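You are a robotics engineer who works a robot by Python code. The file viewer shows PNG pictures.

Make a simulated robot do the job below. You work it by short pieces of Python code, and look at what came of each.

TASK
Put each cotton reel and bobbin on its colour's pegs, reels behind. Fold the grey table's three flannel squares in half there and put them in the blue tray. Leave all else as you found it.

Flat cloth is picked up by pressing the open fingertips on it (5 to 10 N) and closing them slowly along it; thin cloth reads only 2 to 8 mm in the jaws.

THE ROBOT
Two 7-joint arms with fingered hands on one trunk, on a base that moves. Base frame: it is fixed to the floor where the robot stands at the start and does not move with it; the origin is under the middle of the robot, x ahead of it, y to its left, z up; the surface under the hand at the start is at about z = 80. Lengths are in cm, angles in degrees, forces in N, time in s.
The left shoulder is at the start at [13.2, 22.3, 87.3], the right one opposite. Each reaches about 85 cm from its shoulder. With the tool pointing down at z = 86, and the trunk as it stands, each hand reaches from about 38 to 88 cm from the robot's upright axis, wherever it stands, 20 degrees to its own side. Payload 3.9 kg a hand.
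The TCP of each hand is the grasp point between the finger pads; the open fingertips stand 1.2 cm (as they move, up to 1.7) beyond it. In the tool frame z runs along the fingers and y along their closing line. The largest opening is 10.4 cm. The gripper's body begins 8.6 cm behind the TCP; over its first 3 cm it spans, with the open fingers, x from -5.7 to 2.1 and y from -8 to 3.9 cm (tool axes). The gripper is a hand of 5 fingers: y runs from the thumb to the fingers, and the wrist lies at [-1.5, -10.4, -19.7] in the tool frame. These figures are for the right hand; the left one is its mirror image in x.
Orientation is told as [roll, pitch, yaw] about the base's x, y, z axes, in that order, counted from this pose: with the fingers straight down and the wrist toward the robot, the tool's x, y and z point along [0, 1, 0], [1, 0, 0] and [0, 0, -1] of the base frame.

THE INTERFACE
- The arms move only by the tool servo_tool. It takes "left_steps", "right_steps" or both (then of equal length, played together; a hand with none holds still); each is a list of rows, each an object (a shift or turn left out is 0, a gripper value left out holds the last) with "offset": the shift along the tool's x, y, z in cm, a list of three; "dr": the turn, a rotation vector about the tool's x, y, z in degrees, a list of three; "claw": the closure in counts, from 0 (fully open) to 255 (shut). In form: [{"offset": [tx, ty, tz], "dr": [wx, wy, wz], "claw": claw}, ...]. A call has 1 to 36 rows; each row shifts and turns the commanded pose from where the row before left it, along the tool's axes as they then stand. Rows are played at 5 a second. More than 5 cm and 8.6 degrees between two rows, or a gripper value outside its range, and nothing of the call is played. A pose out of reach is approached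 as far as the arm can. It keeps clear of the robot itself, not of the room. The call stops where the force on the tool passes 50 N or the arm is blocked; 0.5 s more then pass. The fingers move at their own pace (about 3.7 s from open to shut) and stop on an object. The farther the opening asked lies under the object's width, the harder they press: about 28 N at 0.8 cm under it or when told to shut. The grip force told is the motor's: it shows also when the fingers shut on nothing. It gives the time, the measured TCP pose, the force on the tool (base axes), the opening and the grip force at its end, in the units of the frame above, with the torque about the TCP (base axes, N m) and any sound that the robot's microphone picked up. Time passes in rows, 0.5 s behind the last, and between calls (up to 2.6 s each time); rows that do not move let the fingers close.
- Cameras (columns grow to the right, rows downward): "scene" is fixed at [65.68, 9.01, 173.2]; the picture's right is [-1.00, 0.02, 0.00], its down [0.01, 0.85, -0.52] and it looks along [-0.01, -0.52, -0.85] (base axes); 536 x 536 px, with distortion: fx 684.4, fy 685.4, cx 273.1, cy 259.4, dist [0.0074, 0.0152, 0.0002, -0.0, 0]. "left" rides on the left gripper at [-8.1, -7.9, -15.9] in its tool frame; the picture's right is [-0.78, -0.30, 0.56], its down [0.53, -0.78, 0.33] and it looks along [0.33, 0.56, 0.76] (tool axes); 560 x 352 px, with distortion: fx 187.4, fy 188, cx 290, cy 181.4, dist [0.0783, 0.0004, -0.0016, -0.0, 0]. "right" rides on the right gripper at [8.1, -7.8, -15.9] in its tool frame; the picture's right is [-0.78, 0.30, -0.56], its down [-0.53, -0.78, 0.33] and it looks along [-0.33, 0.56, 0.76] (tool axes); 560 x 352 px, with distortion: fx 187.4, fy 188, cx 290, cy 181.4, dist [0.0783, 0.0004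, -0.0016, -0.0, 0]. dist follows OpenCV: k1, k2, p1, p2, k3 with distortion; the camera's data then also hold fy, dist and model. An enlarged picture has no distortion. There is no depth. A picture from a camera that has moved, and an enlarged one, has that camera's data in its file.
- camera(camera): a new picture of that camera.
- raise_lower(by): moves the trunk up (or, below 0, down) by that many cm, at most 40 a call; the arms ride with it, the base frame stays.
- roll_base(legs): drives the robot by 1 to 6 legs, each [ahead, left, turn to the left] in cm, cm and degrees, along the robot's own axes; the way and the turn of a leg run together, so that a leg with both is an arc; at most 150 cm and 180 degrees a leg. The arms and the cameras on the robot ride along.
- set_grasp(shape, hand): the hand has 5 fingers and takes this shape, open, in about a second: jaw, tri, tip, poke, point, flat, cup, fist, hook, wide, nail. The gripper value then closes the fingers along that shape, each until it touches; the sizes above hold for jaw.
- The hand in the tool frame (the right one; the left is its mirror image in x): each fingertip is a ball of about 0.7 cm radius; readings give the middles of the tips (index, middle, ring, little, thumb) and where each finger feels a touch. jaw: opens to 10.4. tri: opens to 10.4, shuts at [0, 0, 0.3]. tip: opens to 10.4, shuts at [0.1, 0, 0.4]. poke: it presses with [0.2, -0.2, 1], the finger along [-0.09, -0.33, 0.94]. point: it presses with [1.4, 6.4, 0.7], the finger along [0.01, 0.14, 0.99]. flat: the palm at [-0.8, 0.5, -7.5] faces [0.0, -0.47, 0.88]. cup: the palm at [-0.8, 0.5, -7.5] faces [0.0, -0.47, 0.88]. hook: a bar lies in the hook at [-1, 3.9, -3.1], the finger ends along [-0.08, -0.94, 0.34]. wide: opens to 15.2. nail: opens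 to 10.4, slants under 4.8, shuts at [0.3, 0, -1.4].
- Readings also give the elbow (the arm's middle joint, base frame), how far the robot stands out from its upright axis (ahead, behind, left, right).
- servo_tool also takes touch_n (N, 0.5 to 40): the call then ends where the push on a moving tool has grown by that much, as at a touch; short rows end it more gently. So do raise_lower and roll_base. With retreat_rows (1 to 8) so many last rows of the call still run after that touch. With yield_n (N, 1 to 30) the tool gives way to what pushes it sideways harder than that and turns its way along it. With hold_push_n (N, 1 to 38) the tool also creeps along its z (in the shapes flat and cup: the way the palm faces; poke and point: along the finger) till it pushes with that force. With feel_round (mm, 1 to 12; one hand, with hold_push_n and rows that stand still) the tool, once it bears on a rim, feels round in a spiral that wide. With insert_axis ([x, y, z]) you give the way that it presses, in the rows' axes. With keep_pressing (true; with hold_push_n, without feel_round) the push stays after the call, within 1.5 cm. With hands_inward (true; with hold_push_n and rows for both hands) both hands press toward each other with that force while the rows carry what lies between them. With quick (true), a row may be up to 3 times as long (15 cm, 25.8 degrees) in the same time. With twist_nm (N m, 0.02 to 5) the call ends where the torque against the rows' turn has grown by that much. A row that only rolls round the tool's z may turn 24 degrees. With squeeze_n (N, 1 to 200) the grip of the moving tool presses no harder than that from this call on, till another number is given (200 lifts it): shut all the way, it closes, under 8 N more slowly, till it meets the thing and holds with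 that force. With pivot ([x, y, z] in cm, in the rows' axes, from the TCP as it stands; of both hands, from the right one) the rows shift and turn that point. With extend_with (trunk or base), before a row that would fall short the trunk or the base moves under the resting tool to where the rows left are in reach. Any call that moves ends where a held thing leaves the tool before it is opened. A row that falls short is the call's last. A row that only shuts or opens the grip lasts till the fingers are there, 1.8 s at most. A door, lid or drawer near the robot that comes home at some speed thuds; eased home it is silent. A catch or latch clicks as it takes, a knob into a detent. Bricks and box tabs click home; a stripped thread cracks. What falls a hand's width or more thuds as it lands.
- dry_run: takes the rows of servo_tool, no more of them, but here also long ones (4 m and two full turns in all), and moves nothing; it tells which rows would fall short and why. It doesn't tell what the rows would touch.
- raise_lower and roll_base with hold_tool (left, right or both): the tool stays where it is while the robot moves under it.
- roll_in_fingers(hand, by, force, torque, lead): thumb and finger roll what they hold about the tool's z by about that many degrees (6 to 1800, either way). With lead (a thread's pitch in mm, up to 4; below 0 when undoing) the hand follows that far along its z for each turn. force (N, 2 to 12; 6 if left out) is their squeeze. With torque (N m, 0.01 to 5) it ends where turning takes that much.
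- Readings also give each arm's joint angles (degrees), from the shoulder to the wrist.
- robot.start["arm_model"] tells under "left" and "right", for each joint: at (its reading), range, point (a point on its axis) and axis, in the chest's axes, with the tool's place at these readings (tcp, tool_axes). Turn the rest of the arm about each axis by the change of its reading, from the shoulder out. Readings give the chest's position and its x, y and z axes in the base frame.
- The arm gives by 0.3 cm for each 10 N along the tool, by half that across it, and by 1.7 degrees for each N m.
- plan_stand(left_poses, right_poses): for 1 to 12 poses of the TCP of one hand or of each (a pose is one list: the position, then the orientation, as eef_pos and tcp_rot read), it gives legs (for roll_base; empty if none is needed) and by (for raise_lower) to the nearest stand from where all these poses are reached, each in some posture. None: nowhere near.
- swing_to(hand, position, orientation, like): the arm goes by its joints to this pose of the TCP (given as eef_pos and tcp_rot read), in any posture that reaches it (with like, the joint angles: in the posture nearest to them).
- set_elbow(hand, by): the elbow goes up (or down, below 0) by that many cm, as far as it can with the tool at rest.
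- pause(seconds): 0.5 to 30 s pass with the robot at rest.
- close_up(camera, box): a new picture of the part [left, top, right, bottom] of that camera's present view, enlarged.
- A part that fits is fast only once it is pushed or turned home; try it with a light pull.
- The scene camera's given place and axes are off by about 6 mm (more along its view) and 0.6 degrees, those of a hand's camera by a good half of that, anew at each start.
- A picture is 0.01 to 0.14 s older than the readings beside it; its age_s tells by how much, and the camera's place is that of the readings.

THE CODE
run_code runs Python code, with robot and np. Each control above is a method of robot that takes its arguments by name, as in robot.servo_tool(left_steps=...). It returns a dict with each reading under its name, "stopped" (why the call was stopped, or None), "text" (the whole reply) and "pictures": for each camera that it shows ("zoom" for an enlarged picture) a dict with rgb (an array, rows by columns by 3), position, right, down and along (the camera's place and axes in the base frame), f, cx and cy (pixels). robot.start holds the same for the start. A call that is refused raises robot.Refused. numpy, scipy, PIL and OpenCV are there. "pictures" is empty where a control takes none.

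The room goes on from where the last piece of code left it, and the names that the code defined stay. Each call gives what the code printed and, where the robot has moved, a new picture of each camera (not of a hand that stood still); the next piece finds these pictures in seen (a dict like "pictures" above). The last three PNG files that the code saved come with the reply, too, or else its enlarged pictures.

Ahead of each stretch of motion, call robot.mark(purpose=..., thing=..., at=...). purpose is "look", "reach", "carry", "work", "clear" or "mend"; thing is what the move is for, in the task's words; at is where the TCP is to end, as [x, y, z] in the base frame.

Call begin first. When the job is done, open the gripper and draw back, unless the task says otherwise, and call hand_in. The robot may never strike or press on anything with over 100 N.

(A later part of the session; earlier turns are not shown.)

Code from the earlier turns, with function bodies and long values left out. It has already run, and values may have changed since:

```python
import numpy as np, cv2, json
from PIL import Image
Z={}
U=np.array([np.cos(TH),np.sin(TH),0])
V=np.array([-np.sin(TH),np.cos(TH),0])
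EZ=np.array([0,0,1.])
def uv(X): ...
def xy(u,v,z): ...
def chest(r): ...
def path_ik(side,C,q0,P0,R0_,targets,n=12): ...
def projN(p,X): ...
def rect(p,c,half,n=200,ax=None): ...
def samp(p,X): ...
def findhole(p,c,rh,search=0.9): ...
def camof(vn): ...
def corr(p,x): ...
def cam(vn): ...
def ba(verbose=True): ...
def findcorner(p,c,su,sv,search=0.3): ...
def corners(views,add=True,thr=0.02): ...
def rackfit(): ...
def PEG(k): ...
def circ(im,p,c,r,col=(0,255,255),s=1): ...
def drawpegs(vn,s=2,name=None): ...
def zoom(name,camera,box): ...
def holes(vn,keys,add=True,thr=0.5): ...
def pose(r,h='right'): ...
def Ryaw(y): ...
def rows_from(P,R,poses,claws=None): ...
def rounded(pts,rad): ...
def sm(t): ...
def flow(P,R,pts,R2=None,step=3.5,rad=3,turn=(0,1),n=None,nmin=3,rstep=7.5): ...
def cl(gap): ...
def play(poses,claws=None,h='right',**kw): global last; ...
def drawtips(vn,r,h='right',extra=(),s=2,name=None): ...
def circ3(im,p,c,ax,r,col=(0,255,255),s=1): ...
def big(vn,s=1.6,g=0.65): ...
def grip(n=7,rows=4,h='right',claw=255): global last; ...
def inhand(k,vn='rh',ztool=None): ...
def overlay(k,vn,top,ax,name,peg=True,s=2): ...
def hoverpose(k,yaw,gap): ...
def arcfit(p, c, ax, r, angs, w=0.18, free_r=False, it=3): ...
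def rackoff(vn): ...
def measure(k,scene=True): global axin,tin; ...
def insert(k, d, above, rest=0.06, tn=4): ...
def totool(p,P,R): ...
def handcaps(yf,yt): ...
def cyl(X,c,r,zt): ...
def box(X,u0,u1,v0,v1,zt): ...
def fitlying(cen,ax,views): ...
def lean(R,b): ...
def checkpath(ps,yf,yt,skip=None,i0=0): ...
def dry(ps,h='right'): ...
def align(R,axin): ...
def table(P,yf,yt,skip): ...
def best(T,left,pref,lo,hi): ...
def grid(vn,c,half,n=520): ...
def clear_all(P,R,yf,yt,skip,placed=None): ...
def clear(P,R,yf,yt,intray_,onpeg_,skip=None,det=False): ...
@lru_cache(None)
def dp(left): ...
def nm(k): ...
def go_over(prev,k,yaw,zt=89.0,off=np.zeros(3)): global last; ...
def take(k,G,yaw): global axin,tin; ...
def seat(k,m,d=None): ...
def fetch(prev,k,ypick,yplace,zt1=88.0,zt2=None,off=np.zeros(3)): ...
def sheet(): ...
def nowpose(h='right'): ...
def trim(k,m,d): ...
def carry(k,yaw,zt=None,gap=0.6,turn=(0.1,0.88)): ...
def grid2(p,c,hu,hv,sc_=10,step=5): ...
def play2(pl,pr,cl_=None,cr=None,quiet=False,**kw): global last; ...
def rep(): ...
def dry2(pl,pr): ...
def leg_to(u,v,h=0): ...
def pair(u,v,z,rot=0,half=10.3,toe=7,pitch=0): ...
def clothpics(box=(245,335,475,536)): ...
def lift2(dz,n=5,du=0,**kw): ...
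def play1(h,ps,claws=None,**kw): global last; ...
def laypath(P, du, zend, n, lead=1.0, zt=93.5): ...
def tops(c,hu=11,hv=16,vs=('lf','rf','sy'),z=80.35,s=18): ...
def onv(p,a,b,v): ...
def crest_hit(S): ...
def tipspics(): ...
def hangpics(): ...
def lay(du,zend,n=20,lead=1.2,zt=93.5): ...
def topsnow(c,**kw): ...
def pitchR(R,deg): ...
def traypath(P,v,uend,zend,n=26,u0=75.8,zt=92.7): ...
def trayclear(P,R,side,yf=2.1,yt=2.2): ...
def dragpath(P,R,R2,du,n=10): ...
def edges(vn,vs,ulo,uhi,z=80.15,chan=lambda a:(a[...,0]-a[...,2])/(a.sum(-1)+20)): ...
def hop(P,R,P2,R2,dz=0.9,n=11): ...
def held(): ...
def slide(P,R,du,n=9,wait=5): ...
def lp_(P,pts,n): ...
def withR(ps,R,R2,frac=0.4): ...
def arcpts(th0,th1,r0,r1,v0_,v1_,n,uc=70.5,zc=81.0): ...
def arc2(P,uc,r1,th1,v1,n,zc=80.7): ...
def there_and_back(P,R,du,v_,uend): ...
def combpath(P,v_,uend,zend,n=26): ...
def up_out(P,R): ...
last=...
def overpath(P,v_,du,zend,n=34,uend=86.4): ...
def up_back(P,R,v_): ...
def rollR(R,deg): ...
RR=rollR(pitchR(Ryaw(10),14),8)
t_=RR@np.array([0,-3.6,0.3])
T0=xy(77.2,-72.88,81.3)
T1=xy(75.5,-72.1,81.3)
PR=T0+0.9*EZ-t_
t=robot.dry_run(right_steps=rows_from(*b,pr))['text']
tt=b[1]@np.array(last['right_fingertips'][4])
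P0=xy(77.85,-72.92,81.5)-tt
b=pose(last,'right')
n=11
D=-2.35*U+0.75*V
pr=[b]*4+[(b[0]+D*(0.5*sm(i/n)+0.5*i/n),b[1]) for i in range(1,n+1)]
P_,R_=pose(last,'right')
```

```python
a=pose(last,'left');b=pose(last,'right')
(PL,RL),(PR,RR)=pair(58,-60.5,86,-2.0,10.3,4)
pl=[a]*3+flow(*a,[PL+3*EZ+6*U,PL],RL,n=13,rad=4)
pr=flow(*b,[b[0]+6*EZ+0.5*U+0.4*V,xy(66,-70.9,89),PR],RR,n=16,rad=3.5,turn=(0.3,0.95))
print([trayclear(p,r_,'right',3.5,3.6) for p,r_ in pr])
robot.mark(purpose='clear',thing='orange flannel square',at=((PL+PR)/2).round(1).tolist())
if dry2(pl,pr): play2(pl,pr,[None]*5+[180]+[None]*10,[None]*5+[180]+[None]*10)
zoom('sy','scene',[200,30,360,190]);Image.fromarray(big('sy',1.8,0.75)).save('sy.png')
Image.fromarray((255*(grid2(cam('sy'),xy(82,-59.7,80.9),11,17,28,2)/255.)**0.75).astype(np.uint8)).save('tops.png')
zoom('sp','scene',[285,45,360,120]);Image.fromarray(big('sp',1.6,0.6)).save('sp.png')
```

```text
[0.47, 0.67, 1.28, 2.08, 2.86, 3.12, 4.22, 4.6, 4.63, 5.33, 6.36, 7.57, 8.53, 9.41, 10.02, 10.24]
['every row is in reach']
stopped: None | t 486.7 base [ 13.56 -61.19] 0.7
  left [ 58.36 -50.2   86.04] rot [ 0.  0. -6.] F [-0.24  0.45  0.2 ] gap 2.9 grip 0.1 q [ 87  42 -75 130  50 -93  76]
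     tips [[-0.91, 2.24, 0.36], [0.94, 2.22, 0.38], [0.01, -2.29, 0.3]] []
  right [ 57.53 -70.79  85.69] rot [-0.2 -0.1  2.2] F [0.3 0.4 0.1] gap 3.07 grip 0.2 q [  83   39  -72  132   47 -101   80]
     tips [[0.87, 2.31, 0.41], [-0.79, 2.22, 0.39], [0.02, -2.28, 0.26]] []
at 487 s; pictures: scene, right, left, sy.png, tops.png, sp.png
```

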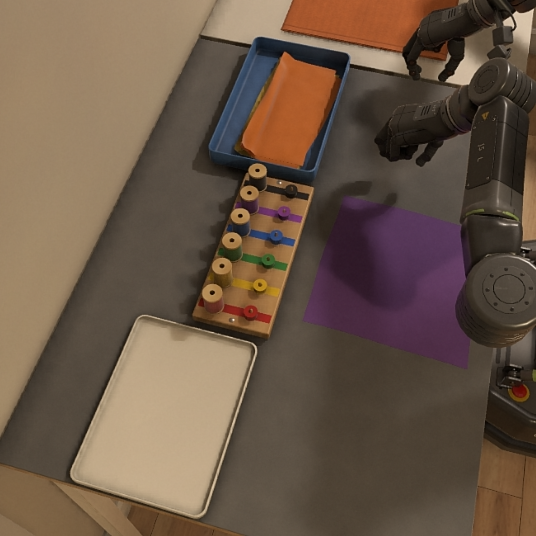

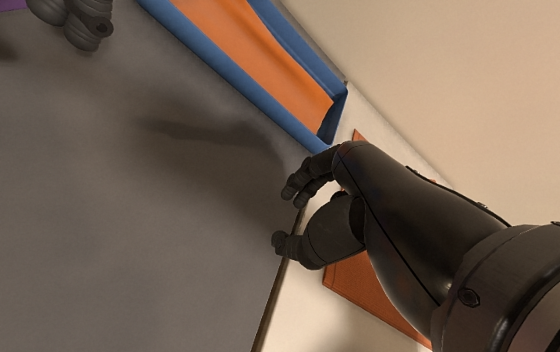

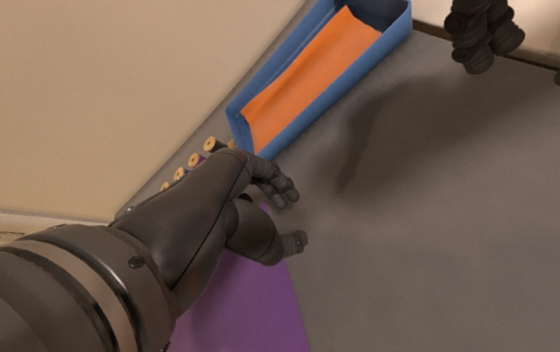

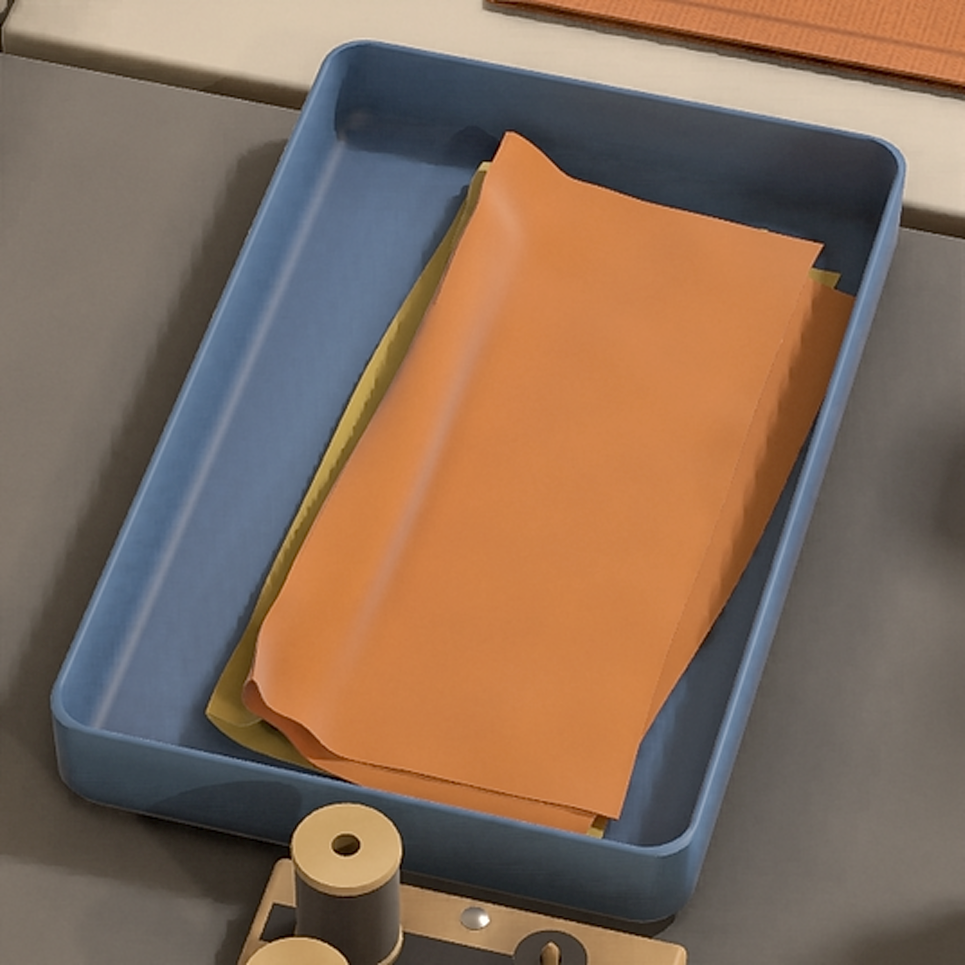

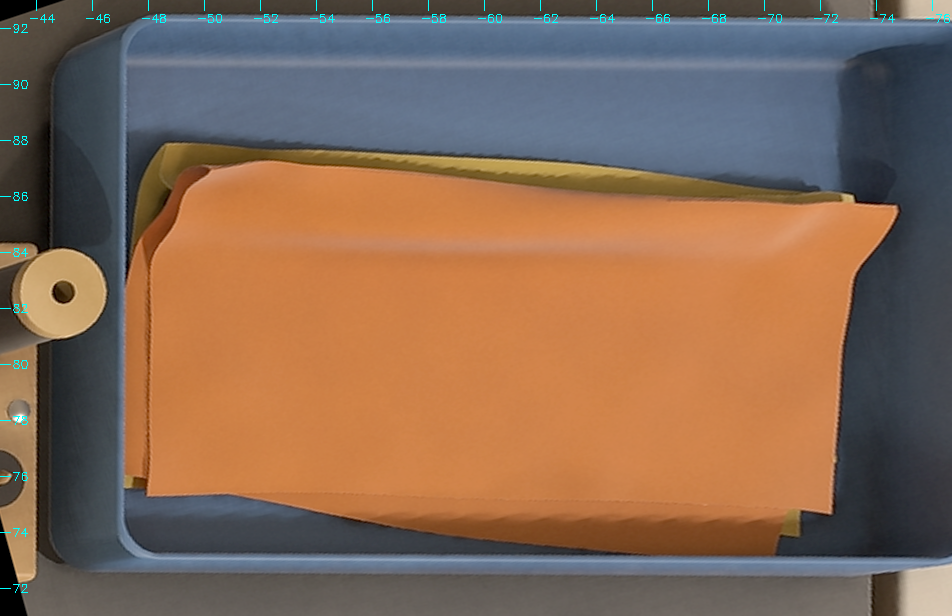

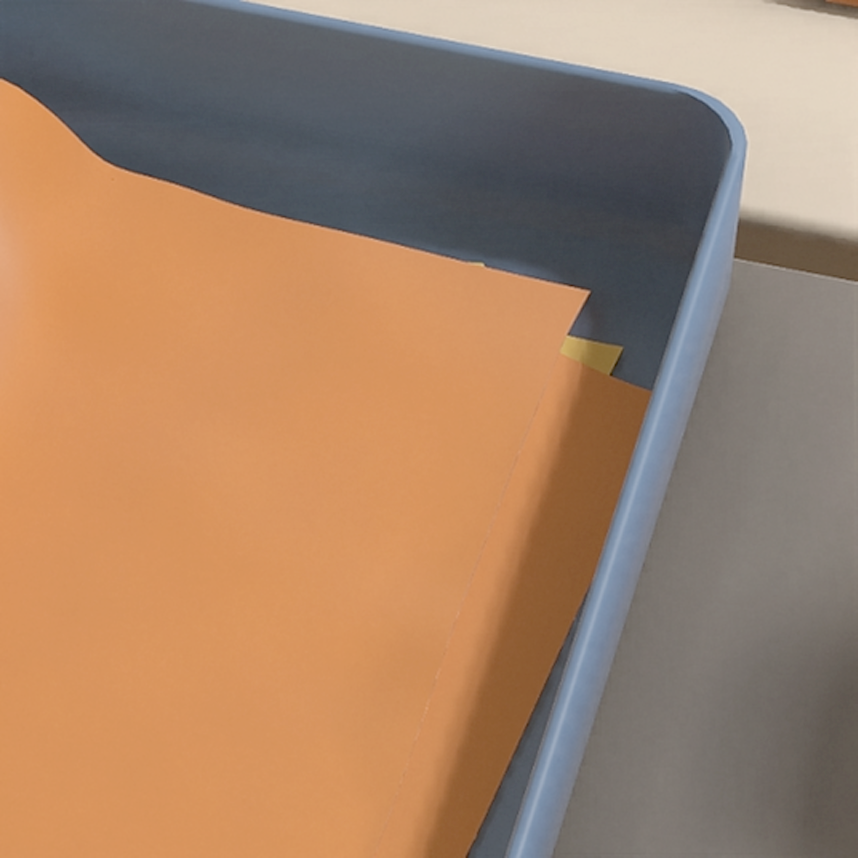

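```python
u0,v0,a0=55.2,-31.3,-2.4
robot.mark(purpose='reach',thing='purple flannel square',at=xy(u0,v0,82.2).round(1).tolist())
last=robot.roll_base(legs=[leg_to(10.8,-31.6,0)]);rep()
(PL,RL),(PR,RR)=pair(u0,v0,82.2,a0,10.3,4)
RL=pitchR(RL,0.4);RR=pitchR(RR,-0.7)
a=pose(last,'left');b=pose(last,'right')
pl=flow(*a,[PL],RL,n=6);pr=flow(*b,[PR],RR,n=6)
if dry2(pl,pr): play2(pl,pr)
topsnow((55,-31.3),hu=15,z=80.15)
pch=lambda a_:(a_[...,0]+a_[...,2]-2*a_[...,1])/(a_.sum(-1)+20)
vs=[-20,-21,-24,-31,-38,-41.6,-42.6]
for vn in ('lf','rf','sy'): print(vn,'far',edges(vn,vs,65.5,70,chan=pch),'near',edges(vn,vs,41,45,chan=pch))
```

```text
stopped: None | t 489.2 base [ 10.82 -31.37] 0.3
  left [ 55.55 -21.02  86.04] rot [ 0.   0.  -6.7] F [-0.03  0.82  0.  ] gap 2.9 grip 0.0 q [ 87  42 -75 130  50 -93  76]
     tips [[-0.91, 2.24, 0.36], [0.94, 2.22, 0.38], [0.01, -2.29, 0.3]] []
  right [ 54.55 -41.52  85.75] rot [0.  0.1 1.5] F [-0.34  0.11  0.  ] gap 3.07 grip 0.0 q [  83   39  -72  132   48 -100   80]
     tips [[0.87, 2.31, 0.41], [-0.79, 2.22, 0.39], [0.02, -2.28, 0.26]] []
['every row is in reach']
stopped: None | t 490.8 base [ 10.82 -31.37] 0.3
  left [ 55.6  -21.07  82.21] rot [ 0.2 -0.4 -6.7] F [-0.06  0.19  0.1 ] gap 2.9 grip 0.1 q [ 82  42 -79 130  43 -90  76]
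     tips [[-0.91, 2.24, 0.36], [0.94, 2.22, 0.38], [0.01, -2.29, 0.3]] []
  right [ 54.81 -41.63  82.15] rot [-0.1  0.7  1.5] F [-0.46  0.49  0.3 ] gap 3.07 grip 0.0 q [ 79  39 -75 130  42 -97  80]
     tips [[0.87, 2.31, 0.41], [-0.79, 2.22, 0.39], [0.02, -2.28, 0.26]] []
lf far [68.3, 68.25, 68.1, 68.0, 67.45, 67.2, 67.2] near [None, None, None, None, None, None, None]
rf far [None, 68.15, 68.1, 68.05, 67.4, 67.2, 67.2] near [None, None, None, None, None, None, None]
sy far [None, None, None, 68.0, 67.4, 67.15, 67.1] near [44.75, 44.8, 44.8, 44.3, 44.3, 43.7, 44.25]
at 491 s; pictures: scene, right, left, tops.png
```

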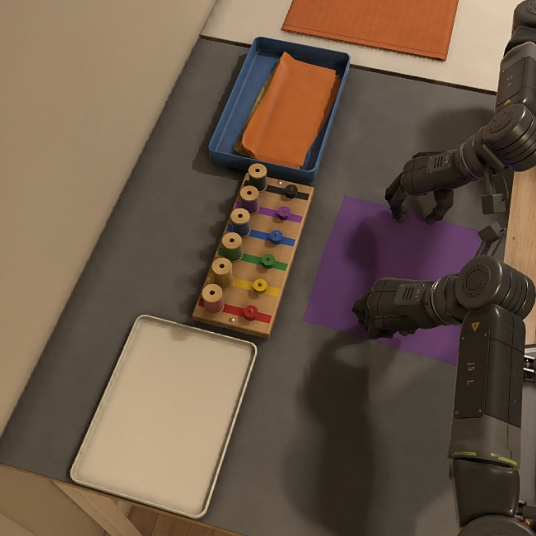

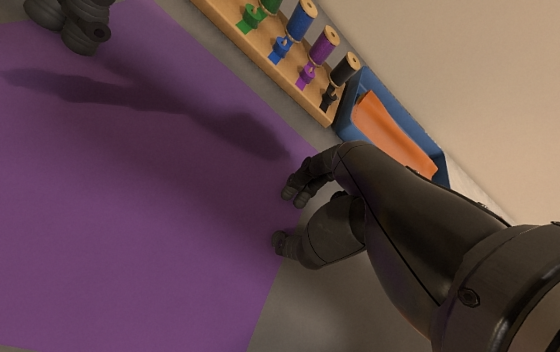

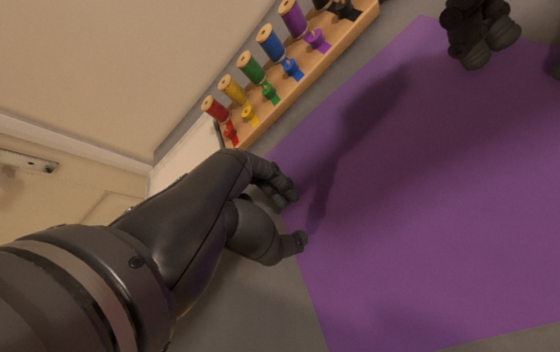

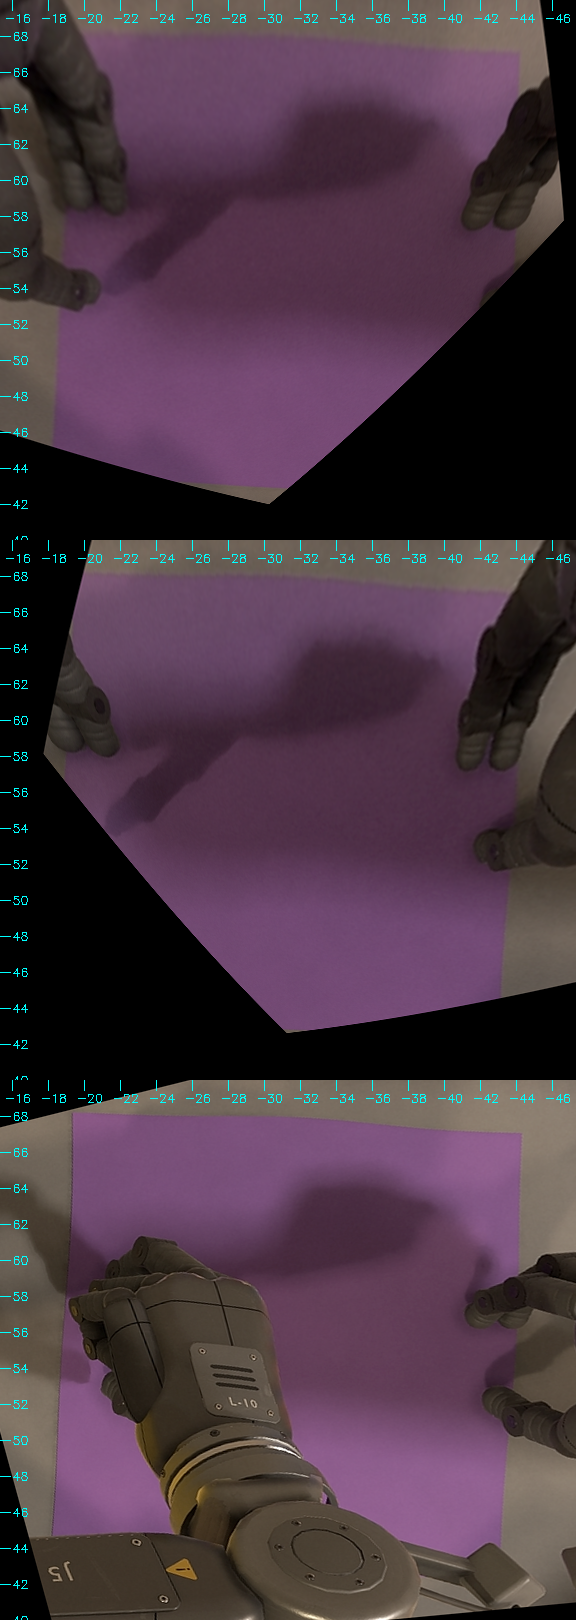

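```python
a=pose(last,'left');b=pose(last,'right')
robot.mark(purpose='work',thing='purple flannel square',at=xy(55.4,-31.3,81.2).round(1).tolist())
PL=xy(55.9,-21.07,81.5);PR=xy(54.9,-41.6,81.5)
pl=flow(*a,[PL],n=2);pr=flow(*b,[PR],n=2)
pl+=[pl[-1]]*11;pr+=[pr[-1]]*11;cs=[None]*6+[255]*7
play2(pl,pr,cs,cs,hold_push_n=6.5,squeeze_n=7)
topsnow((55,-31.3),hu=15,z=80.15);tipspics()
for vn in ('lf','rf','sy'): print(vn,'far',edges(vn,vs,64,70,chan=pch),'near',edges(vn,vs,42,46.5,chan=pch))
```

```text
stopped: None | t 495.3 base [ 10.82 -31.37] 0.3
  left [ 56.03 -21.04  81.23] rot [ 0.2 -0.5 -6.2] F [-1.6  1.2  6.1] gap 0.0 grip 7.3 q [ 81  42 -79 128  42 -89  76]
     tips [[-0.82, 0.94, 0.31], [0.81, 0.16, 0.42], [-0.12, -0.75, 0.41]] []
  right [ 54.94 -41.59  81.28] rot [-0.1  0.3  1.5] F [0.79 0.86 6.2 ] gap 0.13 grip 7.2 q [ 77  39 -75 130  40 -96  80]
     tips [[0.8, 1.08, 0.23], [-0.82, 0.52, 0.39], [-0.03, -0.61, 0.3]] []
lf far [67.3, 67.15, 67.05, 67.1, 66.55, 66.3, 66.3] near [None, None, None, None, None, None, None]
rf far [None, None, 67.15, 67.15, 66.6, 66.4, 66.35] near [None, None, None, None, None, None, None]
sy far [None, None, None, 67.1, 66.55, 66.3, 66.3] near [45.25, 45.3, 45.3, 45.85, 44.85, 45.05, 44.35]
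at 495 s; pictures: scene, right, left, tops.png, hp.png
```

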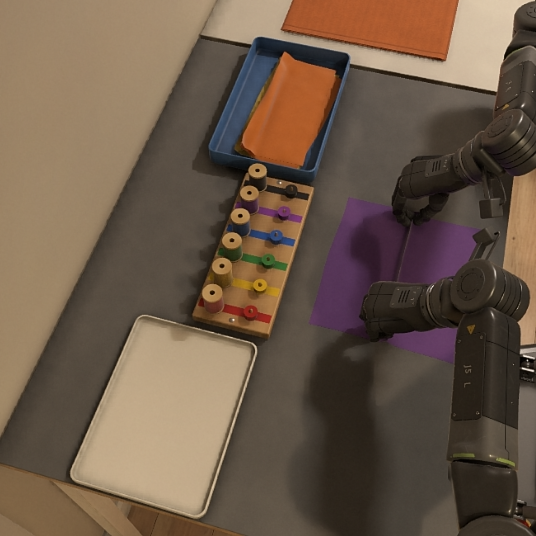

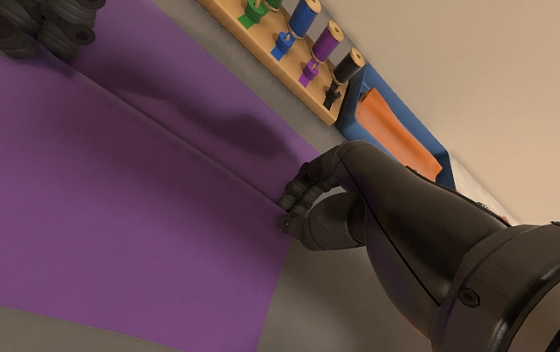

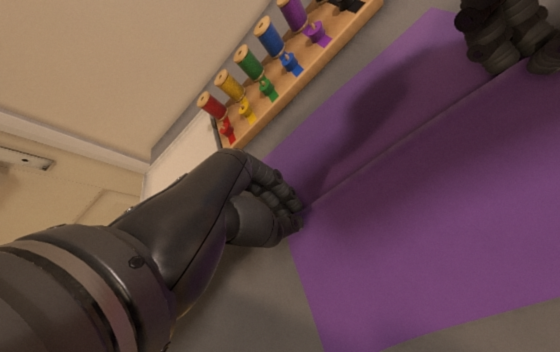

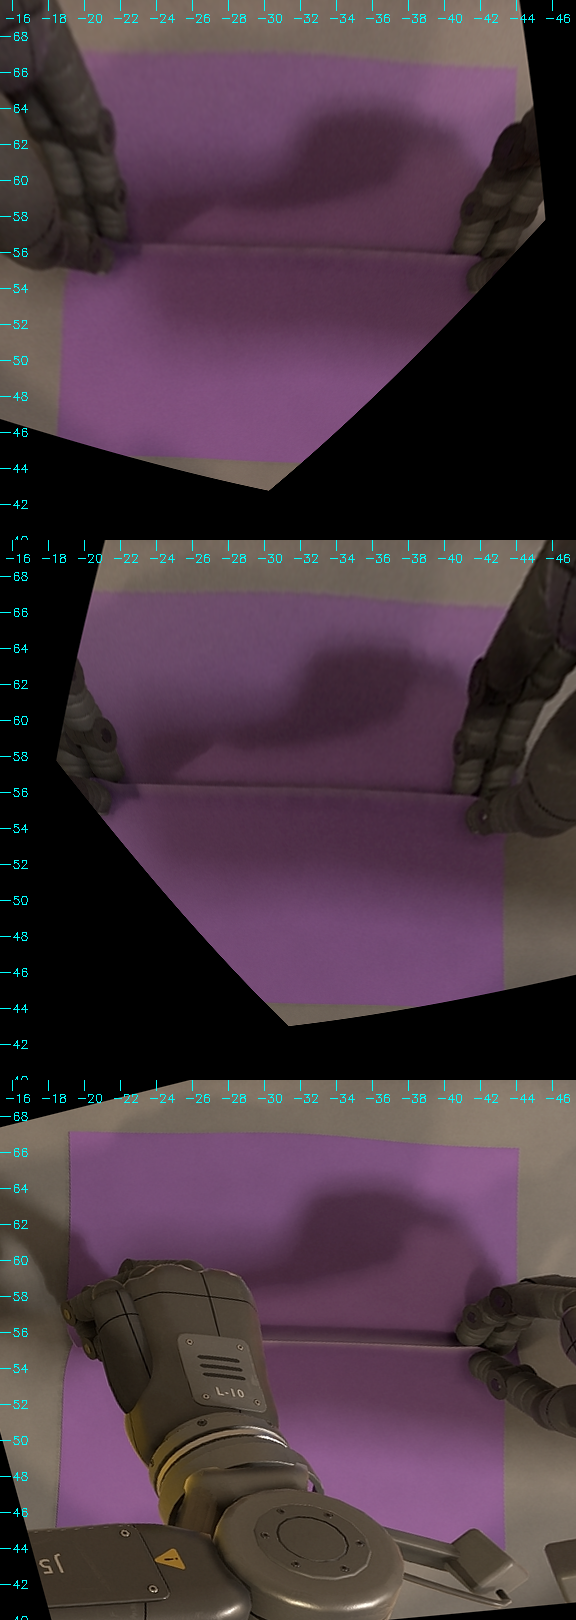

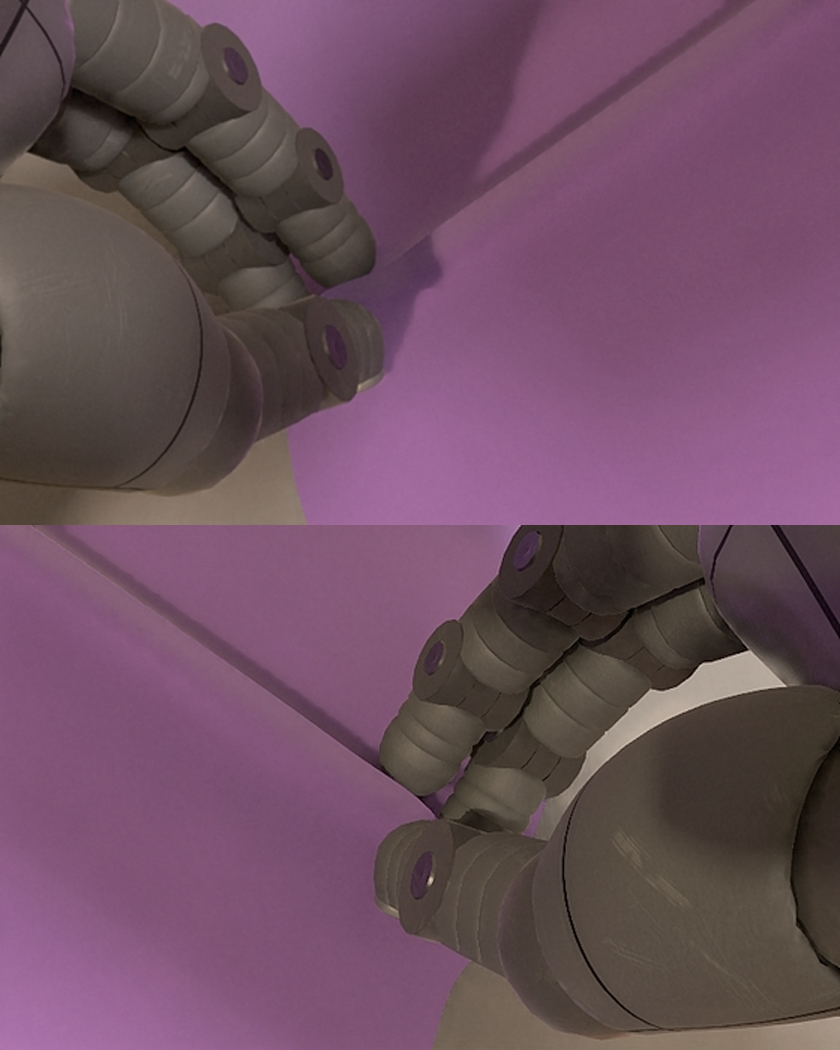

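```python
robot.mark(purpose='work',thing='purple flannel square',at=xy(53.5,-31.3,95.5).round(1).tolist())
a=pose(last,'left');b=pose(last,'right')
RL,RR=Ryaw(-6.2),Ryaw(2.2)
play2(flow(*a,[a[0]+4*EZ-0.15*V],RL,n=6),flow(*b,[b[0]+4*EZ+0.15*V],RR,n=6));print(held())
tipspics()
if held():
    a=pose(last,'left');b=pose(last,'right')
    RL,RR=Ryaw(-5),Ryaw(4)
    pl=flow(*a,[xy(55.6,-21.2,92),xy(53.0,-21.2,95.6)],RL,n=13,rad=3);pr=flow(*b,[xy(54.9,-41.45,92),xy(52.6,-41.45,95.6)],RR,n=13,rad=3)
    if dry2(pl,pr): play2(pl,pr)
    print(held())
hangpics()
zoom('sy','scene',[340,170,520,380]);Image.fromarray(big('sy',1.6,0.7)).save('sy.png')
```

```text
stopped: None | t 497.0 base [ 10.82 -31.37] 0.3
  left [ 55.98 -21.19  84.93] rot [-0.1  0.2 -6.2] F [-0.43  0.4  -0.2 ] gap 0.0 grip 7.3 q [ 85  41 -75 129  48 -92  75]
     tips [[-0.82, 0.94, 0.31], [0.8, 0.29, 0.51], [-0.22, -0.67, 0.29]] []
  right [ 54.93 -41.41  84.97] rot [0.  0.2 2.1] F [0.04 0.22 0.  ] gap 0.1 grip 7.0 q [  81   38  -71  131   46 -100   79]
     tips [[0.8, 1.08, 0.23], [-0.85, 0.47, 0.52], [0.21, -0.46, 0.21]] []
True
['every row is in reach']
stopped: None | t 500.5 base [ 10.82 -31.37] 0.3
  left [ 52.94 -21.18  95.46] rot [ 0.  -0.3 -5.1] F [-0.15  0.16  0.  ] gap 0.0 grip 6.9 q [ 100   40  -69  132   67 -102   80]
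     tips [[-0.82, 0.94, 0.31], [0.8, 0.29, 0.51], [-0.22, -0.67, 0.29]] []
  right [ 52.56 -41.56  95.56] rot [0.  0.2 4. ] F [-0.35  0.84  0.  ] gap 0.1 grip 6.9 q [ 103   40  -71  132   69 -101   82]
     tips [[0.82, 1.26, 0.09], [-0.81, 0.36, 0.42], [0.29, -0.25, 0.14]] []
True
at 501 s; pictures: scene, right, left, rp.png, lp.png, sy.png
```

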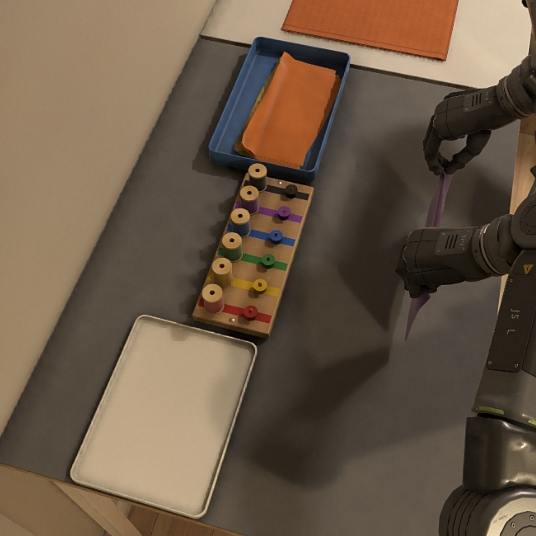

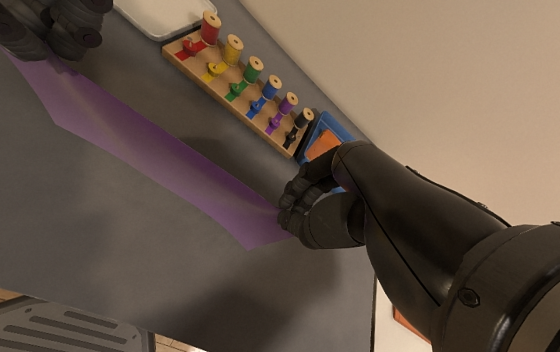

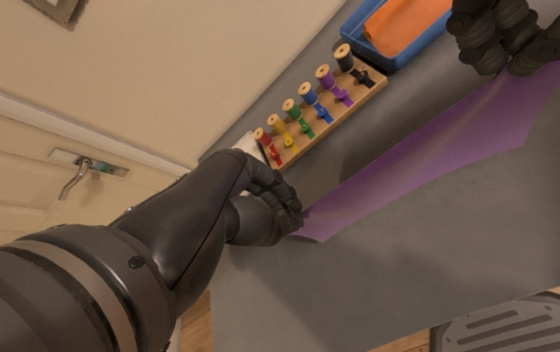

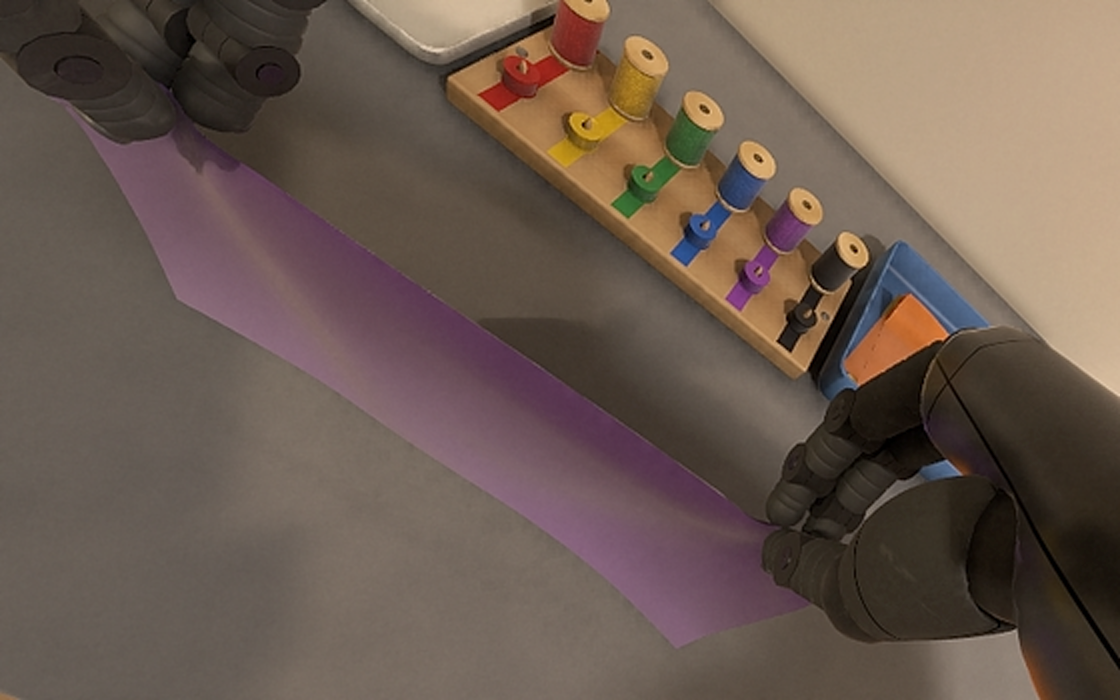

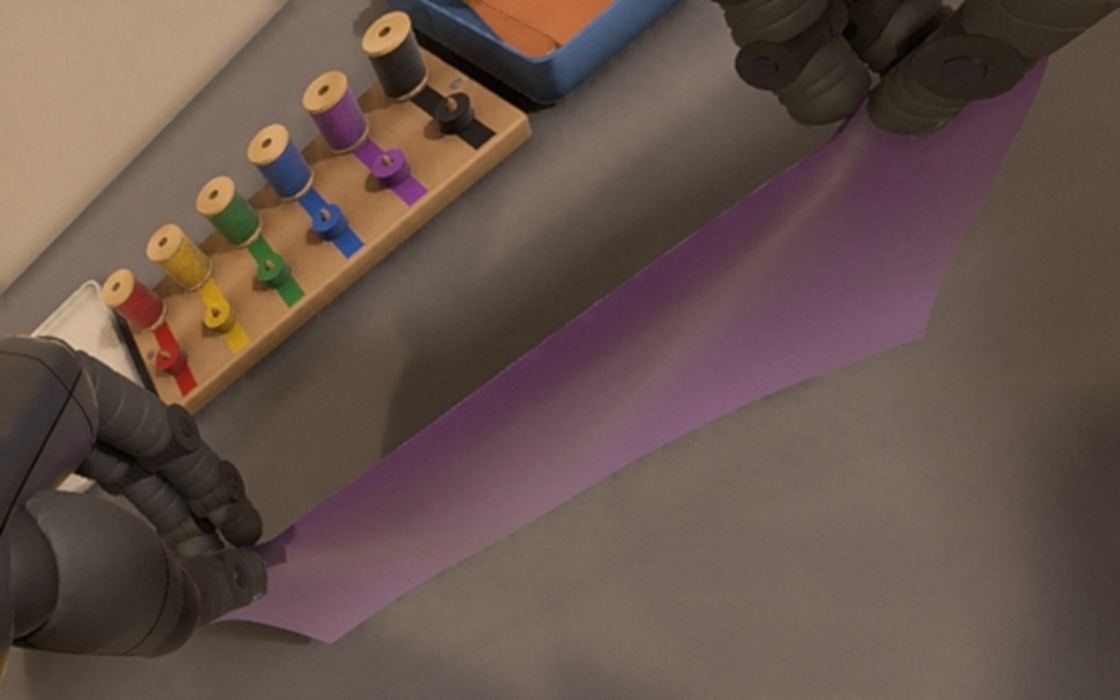

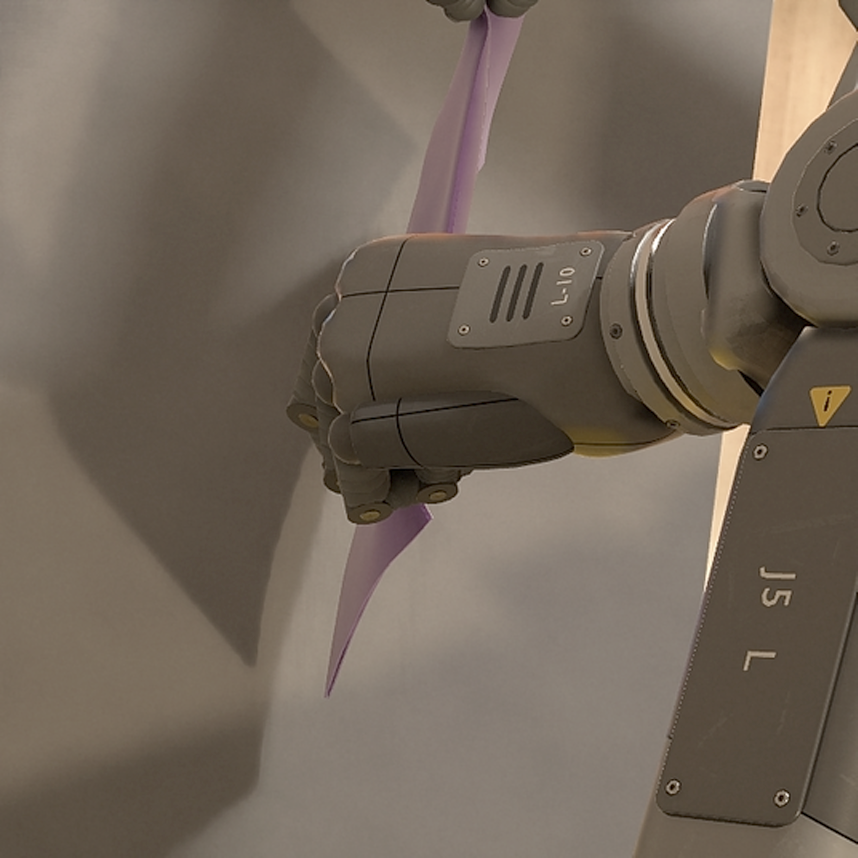

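```python
robot.mark(purpose='work',thing='purple flannel square',at=xy(65.3,-31.35,82.1).round(1).tolist())
lay(12.6,82.1,n=19,lead=1.0,zt=93.8)
print(held())
if held():
    a=pose(last,'left');b=pose(last,'right')
    robot.mark(purpose='clear',thing='purple flannel square',at=xy(65.5,-31.35,84.3).round(1).tolist())
    pl=[a]*4+flow(*a,[a[0]+2.2*EZ+0.2*U],n=4);pr=[b]*4+flow(*b,[b[0]+2.2*EZ+0.2*U],n=4)
    cs=[196]+[None]*7
    play2(pl,pr,cs,cs)
topsnow((60,-31.3),hu=11,z=80.3)
zoom('sy','scene',[290,270,430,370]);Image.fromarray(big('sy',1.6,0.7)).save('sy.png');tipspics()
```

```text
['every row is in reach']
stopped: None | t 505.7 base [ 10.82 -31.37] 0.3
  left [ 65.49 -21.2   82.13] rot [ 0.1 -0.2 -5.1] F [0.04 0.22 0.3 ] gap 0.0 grip 7.3 q [ 86  37 -80 109  47 -80  67]
     tips [[-0.82, 0.94, 0.31], [0.8, 0.29, 0.51], [-0.25, -0.53, 0.3]] []
  right [ 65.23 -41.46  82.13] rot [0.  0.3 4. ] F [-0.02  0.41 -0.3 ] gap 0.1 grip 7.3 q [ 88  37 -82 109  48 -80  69]
     tips [[0.82, 1.26, 0.09], [-0.81, 0.36, 0.42], [0.29, -0.25, 0.14]] []
True
stopped: None | t 508.5 base [ 10.82 -31.37] 0.3
  left [ 65.7  -21.21  84.38] rot [ 0.1 -0.2 -5.1] F [-0.11  0.38 -0.2 ] gap 2.41 grip 0.0 q [ 88  37 -78 109  49 -82  66]
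     tips [[-0.96, 1.92, 0.41], [0.94, 1.89, 0.44], [-0.03, -2.05, 0.28]] []
  right [ 65.38 -41.5   84.35] rot [0.  0.2 4. ] F [-0.28  0.23  0.3 ] gap 2.44 grip 0.0 q [ 90  37 -81 109  50 -82  68]
     tips [[0.92, 1.9, 0.41], [-0.76, 1.93, 0.46], [-0.02, -1.94, 0.31]] []
at 508 s; pictures: scene, right, left, tops.png, sy.png, hp.png
```

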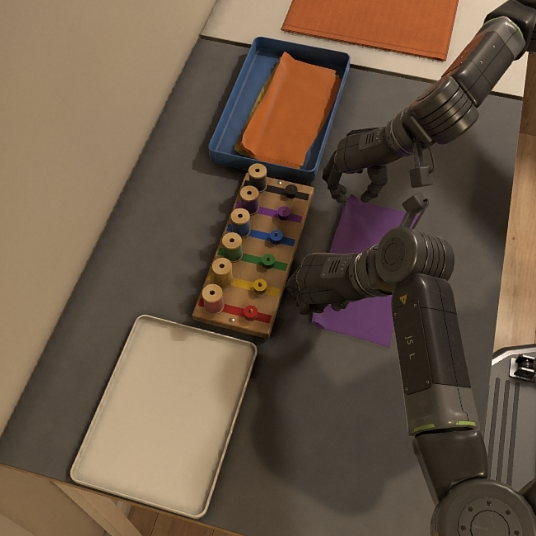

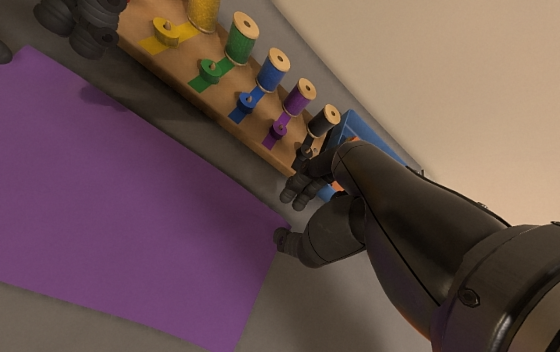

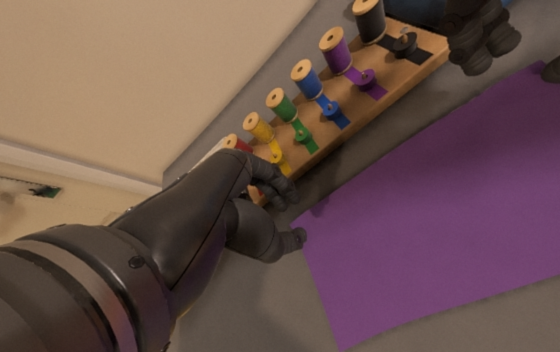

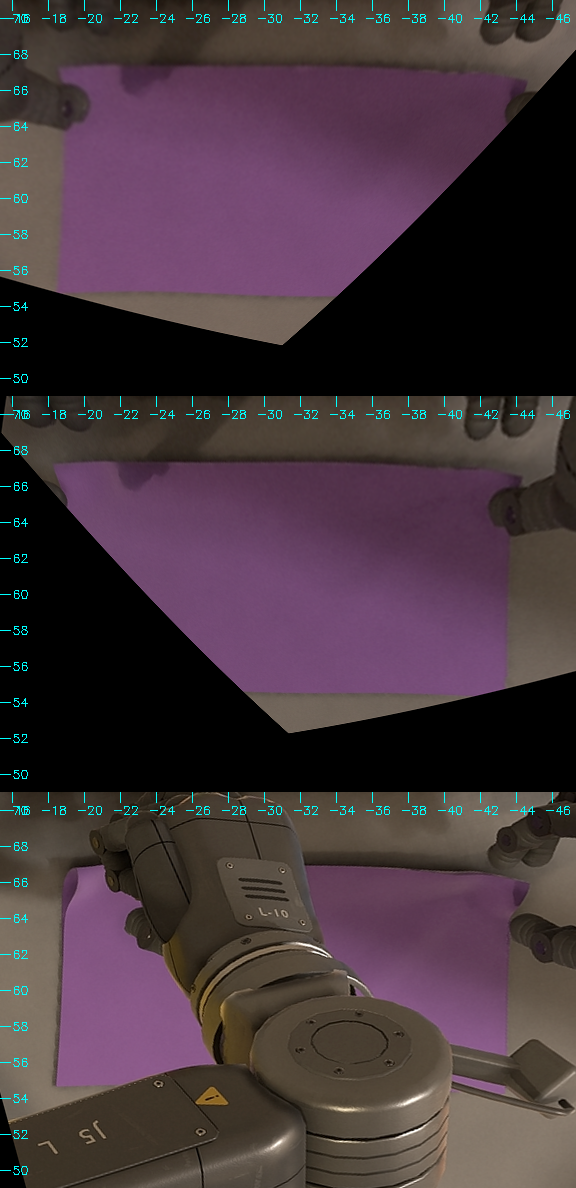

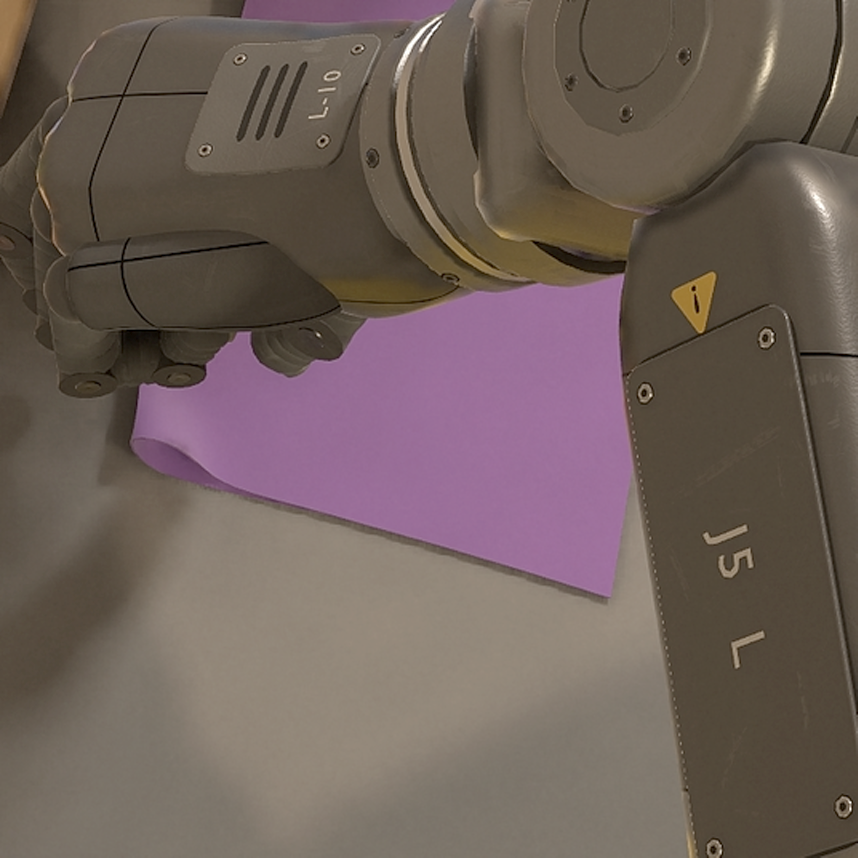

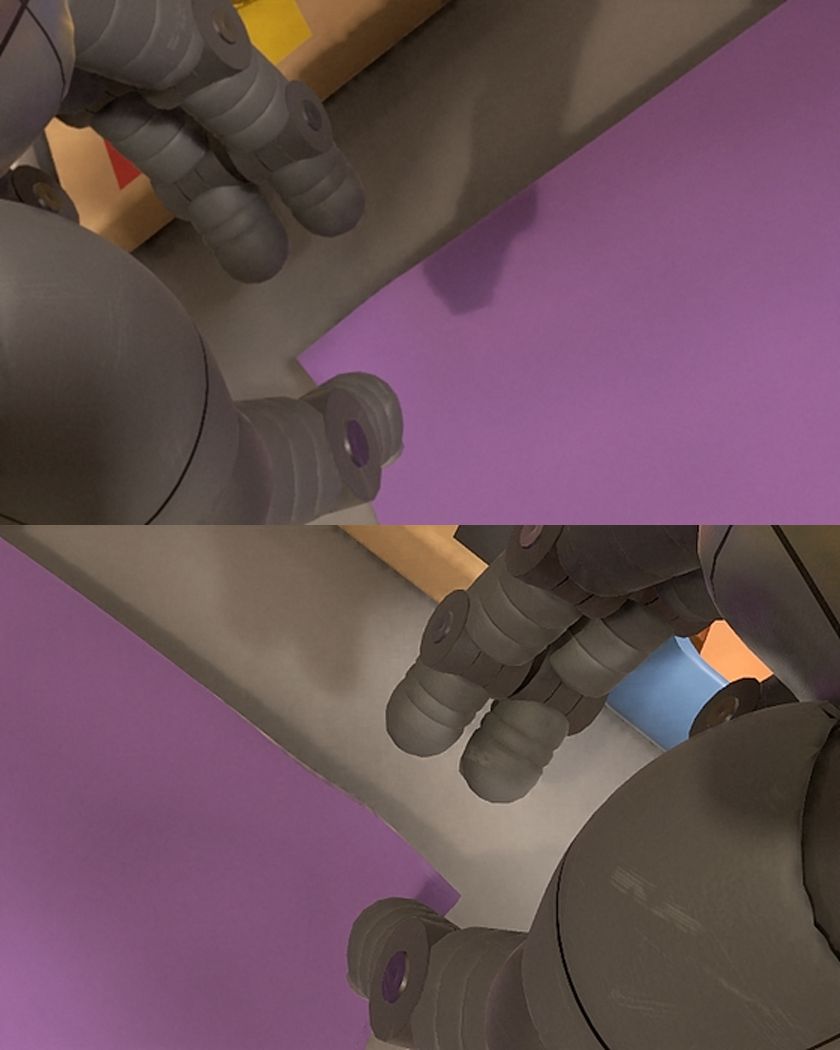

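```python
print(rep())
zoom('sy','scene',[200,30,360,190])
zoom('sp','scene',[60,100,360,330])
```

```text
stopped: None | t 508.5 base [ 10.82 -31.37] 0.3
  left [ 65.7  -21.21  84.38] rot [ 0.1 -0.2 -5.1] F [-0.11  0.38 -0.2 ] gap 2.41 grip 0.0 q [ 88  37 -78 109  49 -82  66]
     tips [[-0.96, 1.92, 0.41], [0.94, 1.89, 0.44], [-0.03, -2.05, 0.28]] []
  right [ 65.38 -41.5   84.35] rot [0.  0.2 4. ] F [-0.28  0.23  0.3 ] gap 2.44 grip 0.0 q [ 90  37 -81 109  50 -82  68]
     tips [[0.92, 1.9, 0.41], [-0.76, 1.93, 0.46], [-0.02, -1.94, 0.31]] []
None
at 508 s; pictures: 793_zoom.png, 794_zoom.png
```

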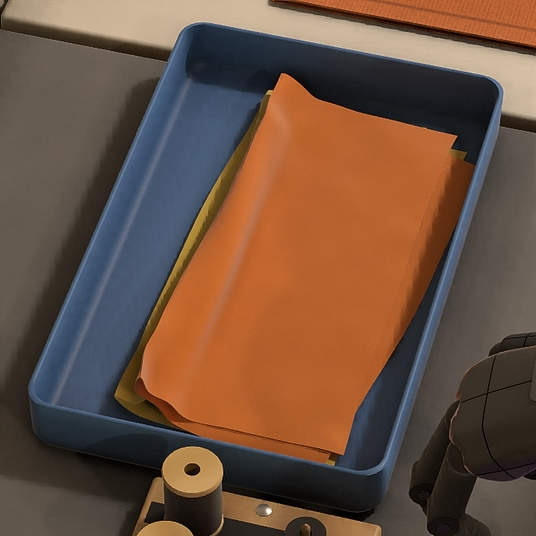

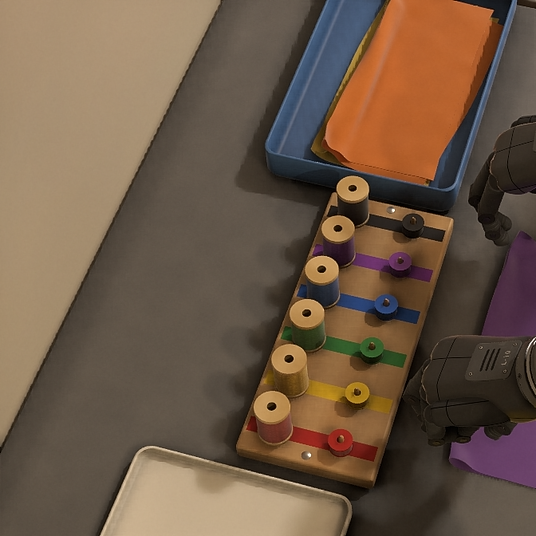

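```python
topsnow((61,-31.3))
tipspics()
zoom('sq','scene',[270,130,470,330])
Image.fromarray(Z['sq']['rgb']).save('sq.png')
```

```text
at 508 s; pictures: tops.png, hp.png, sq.png
```

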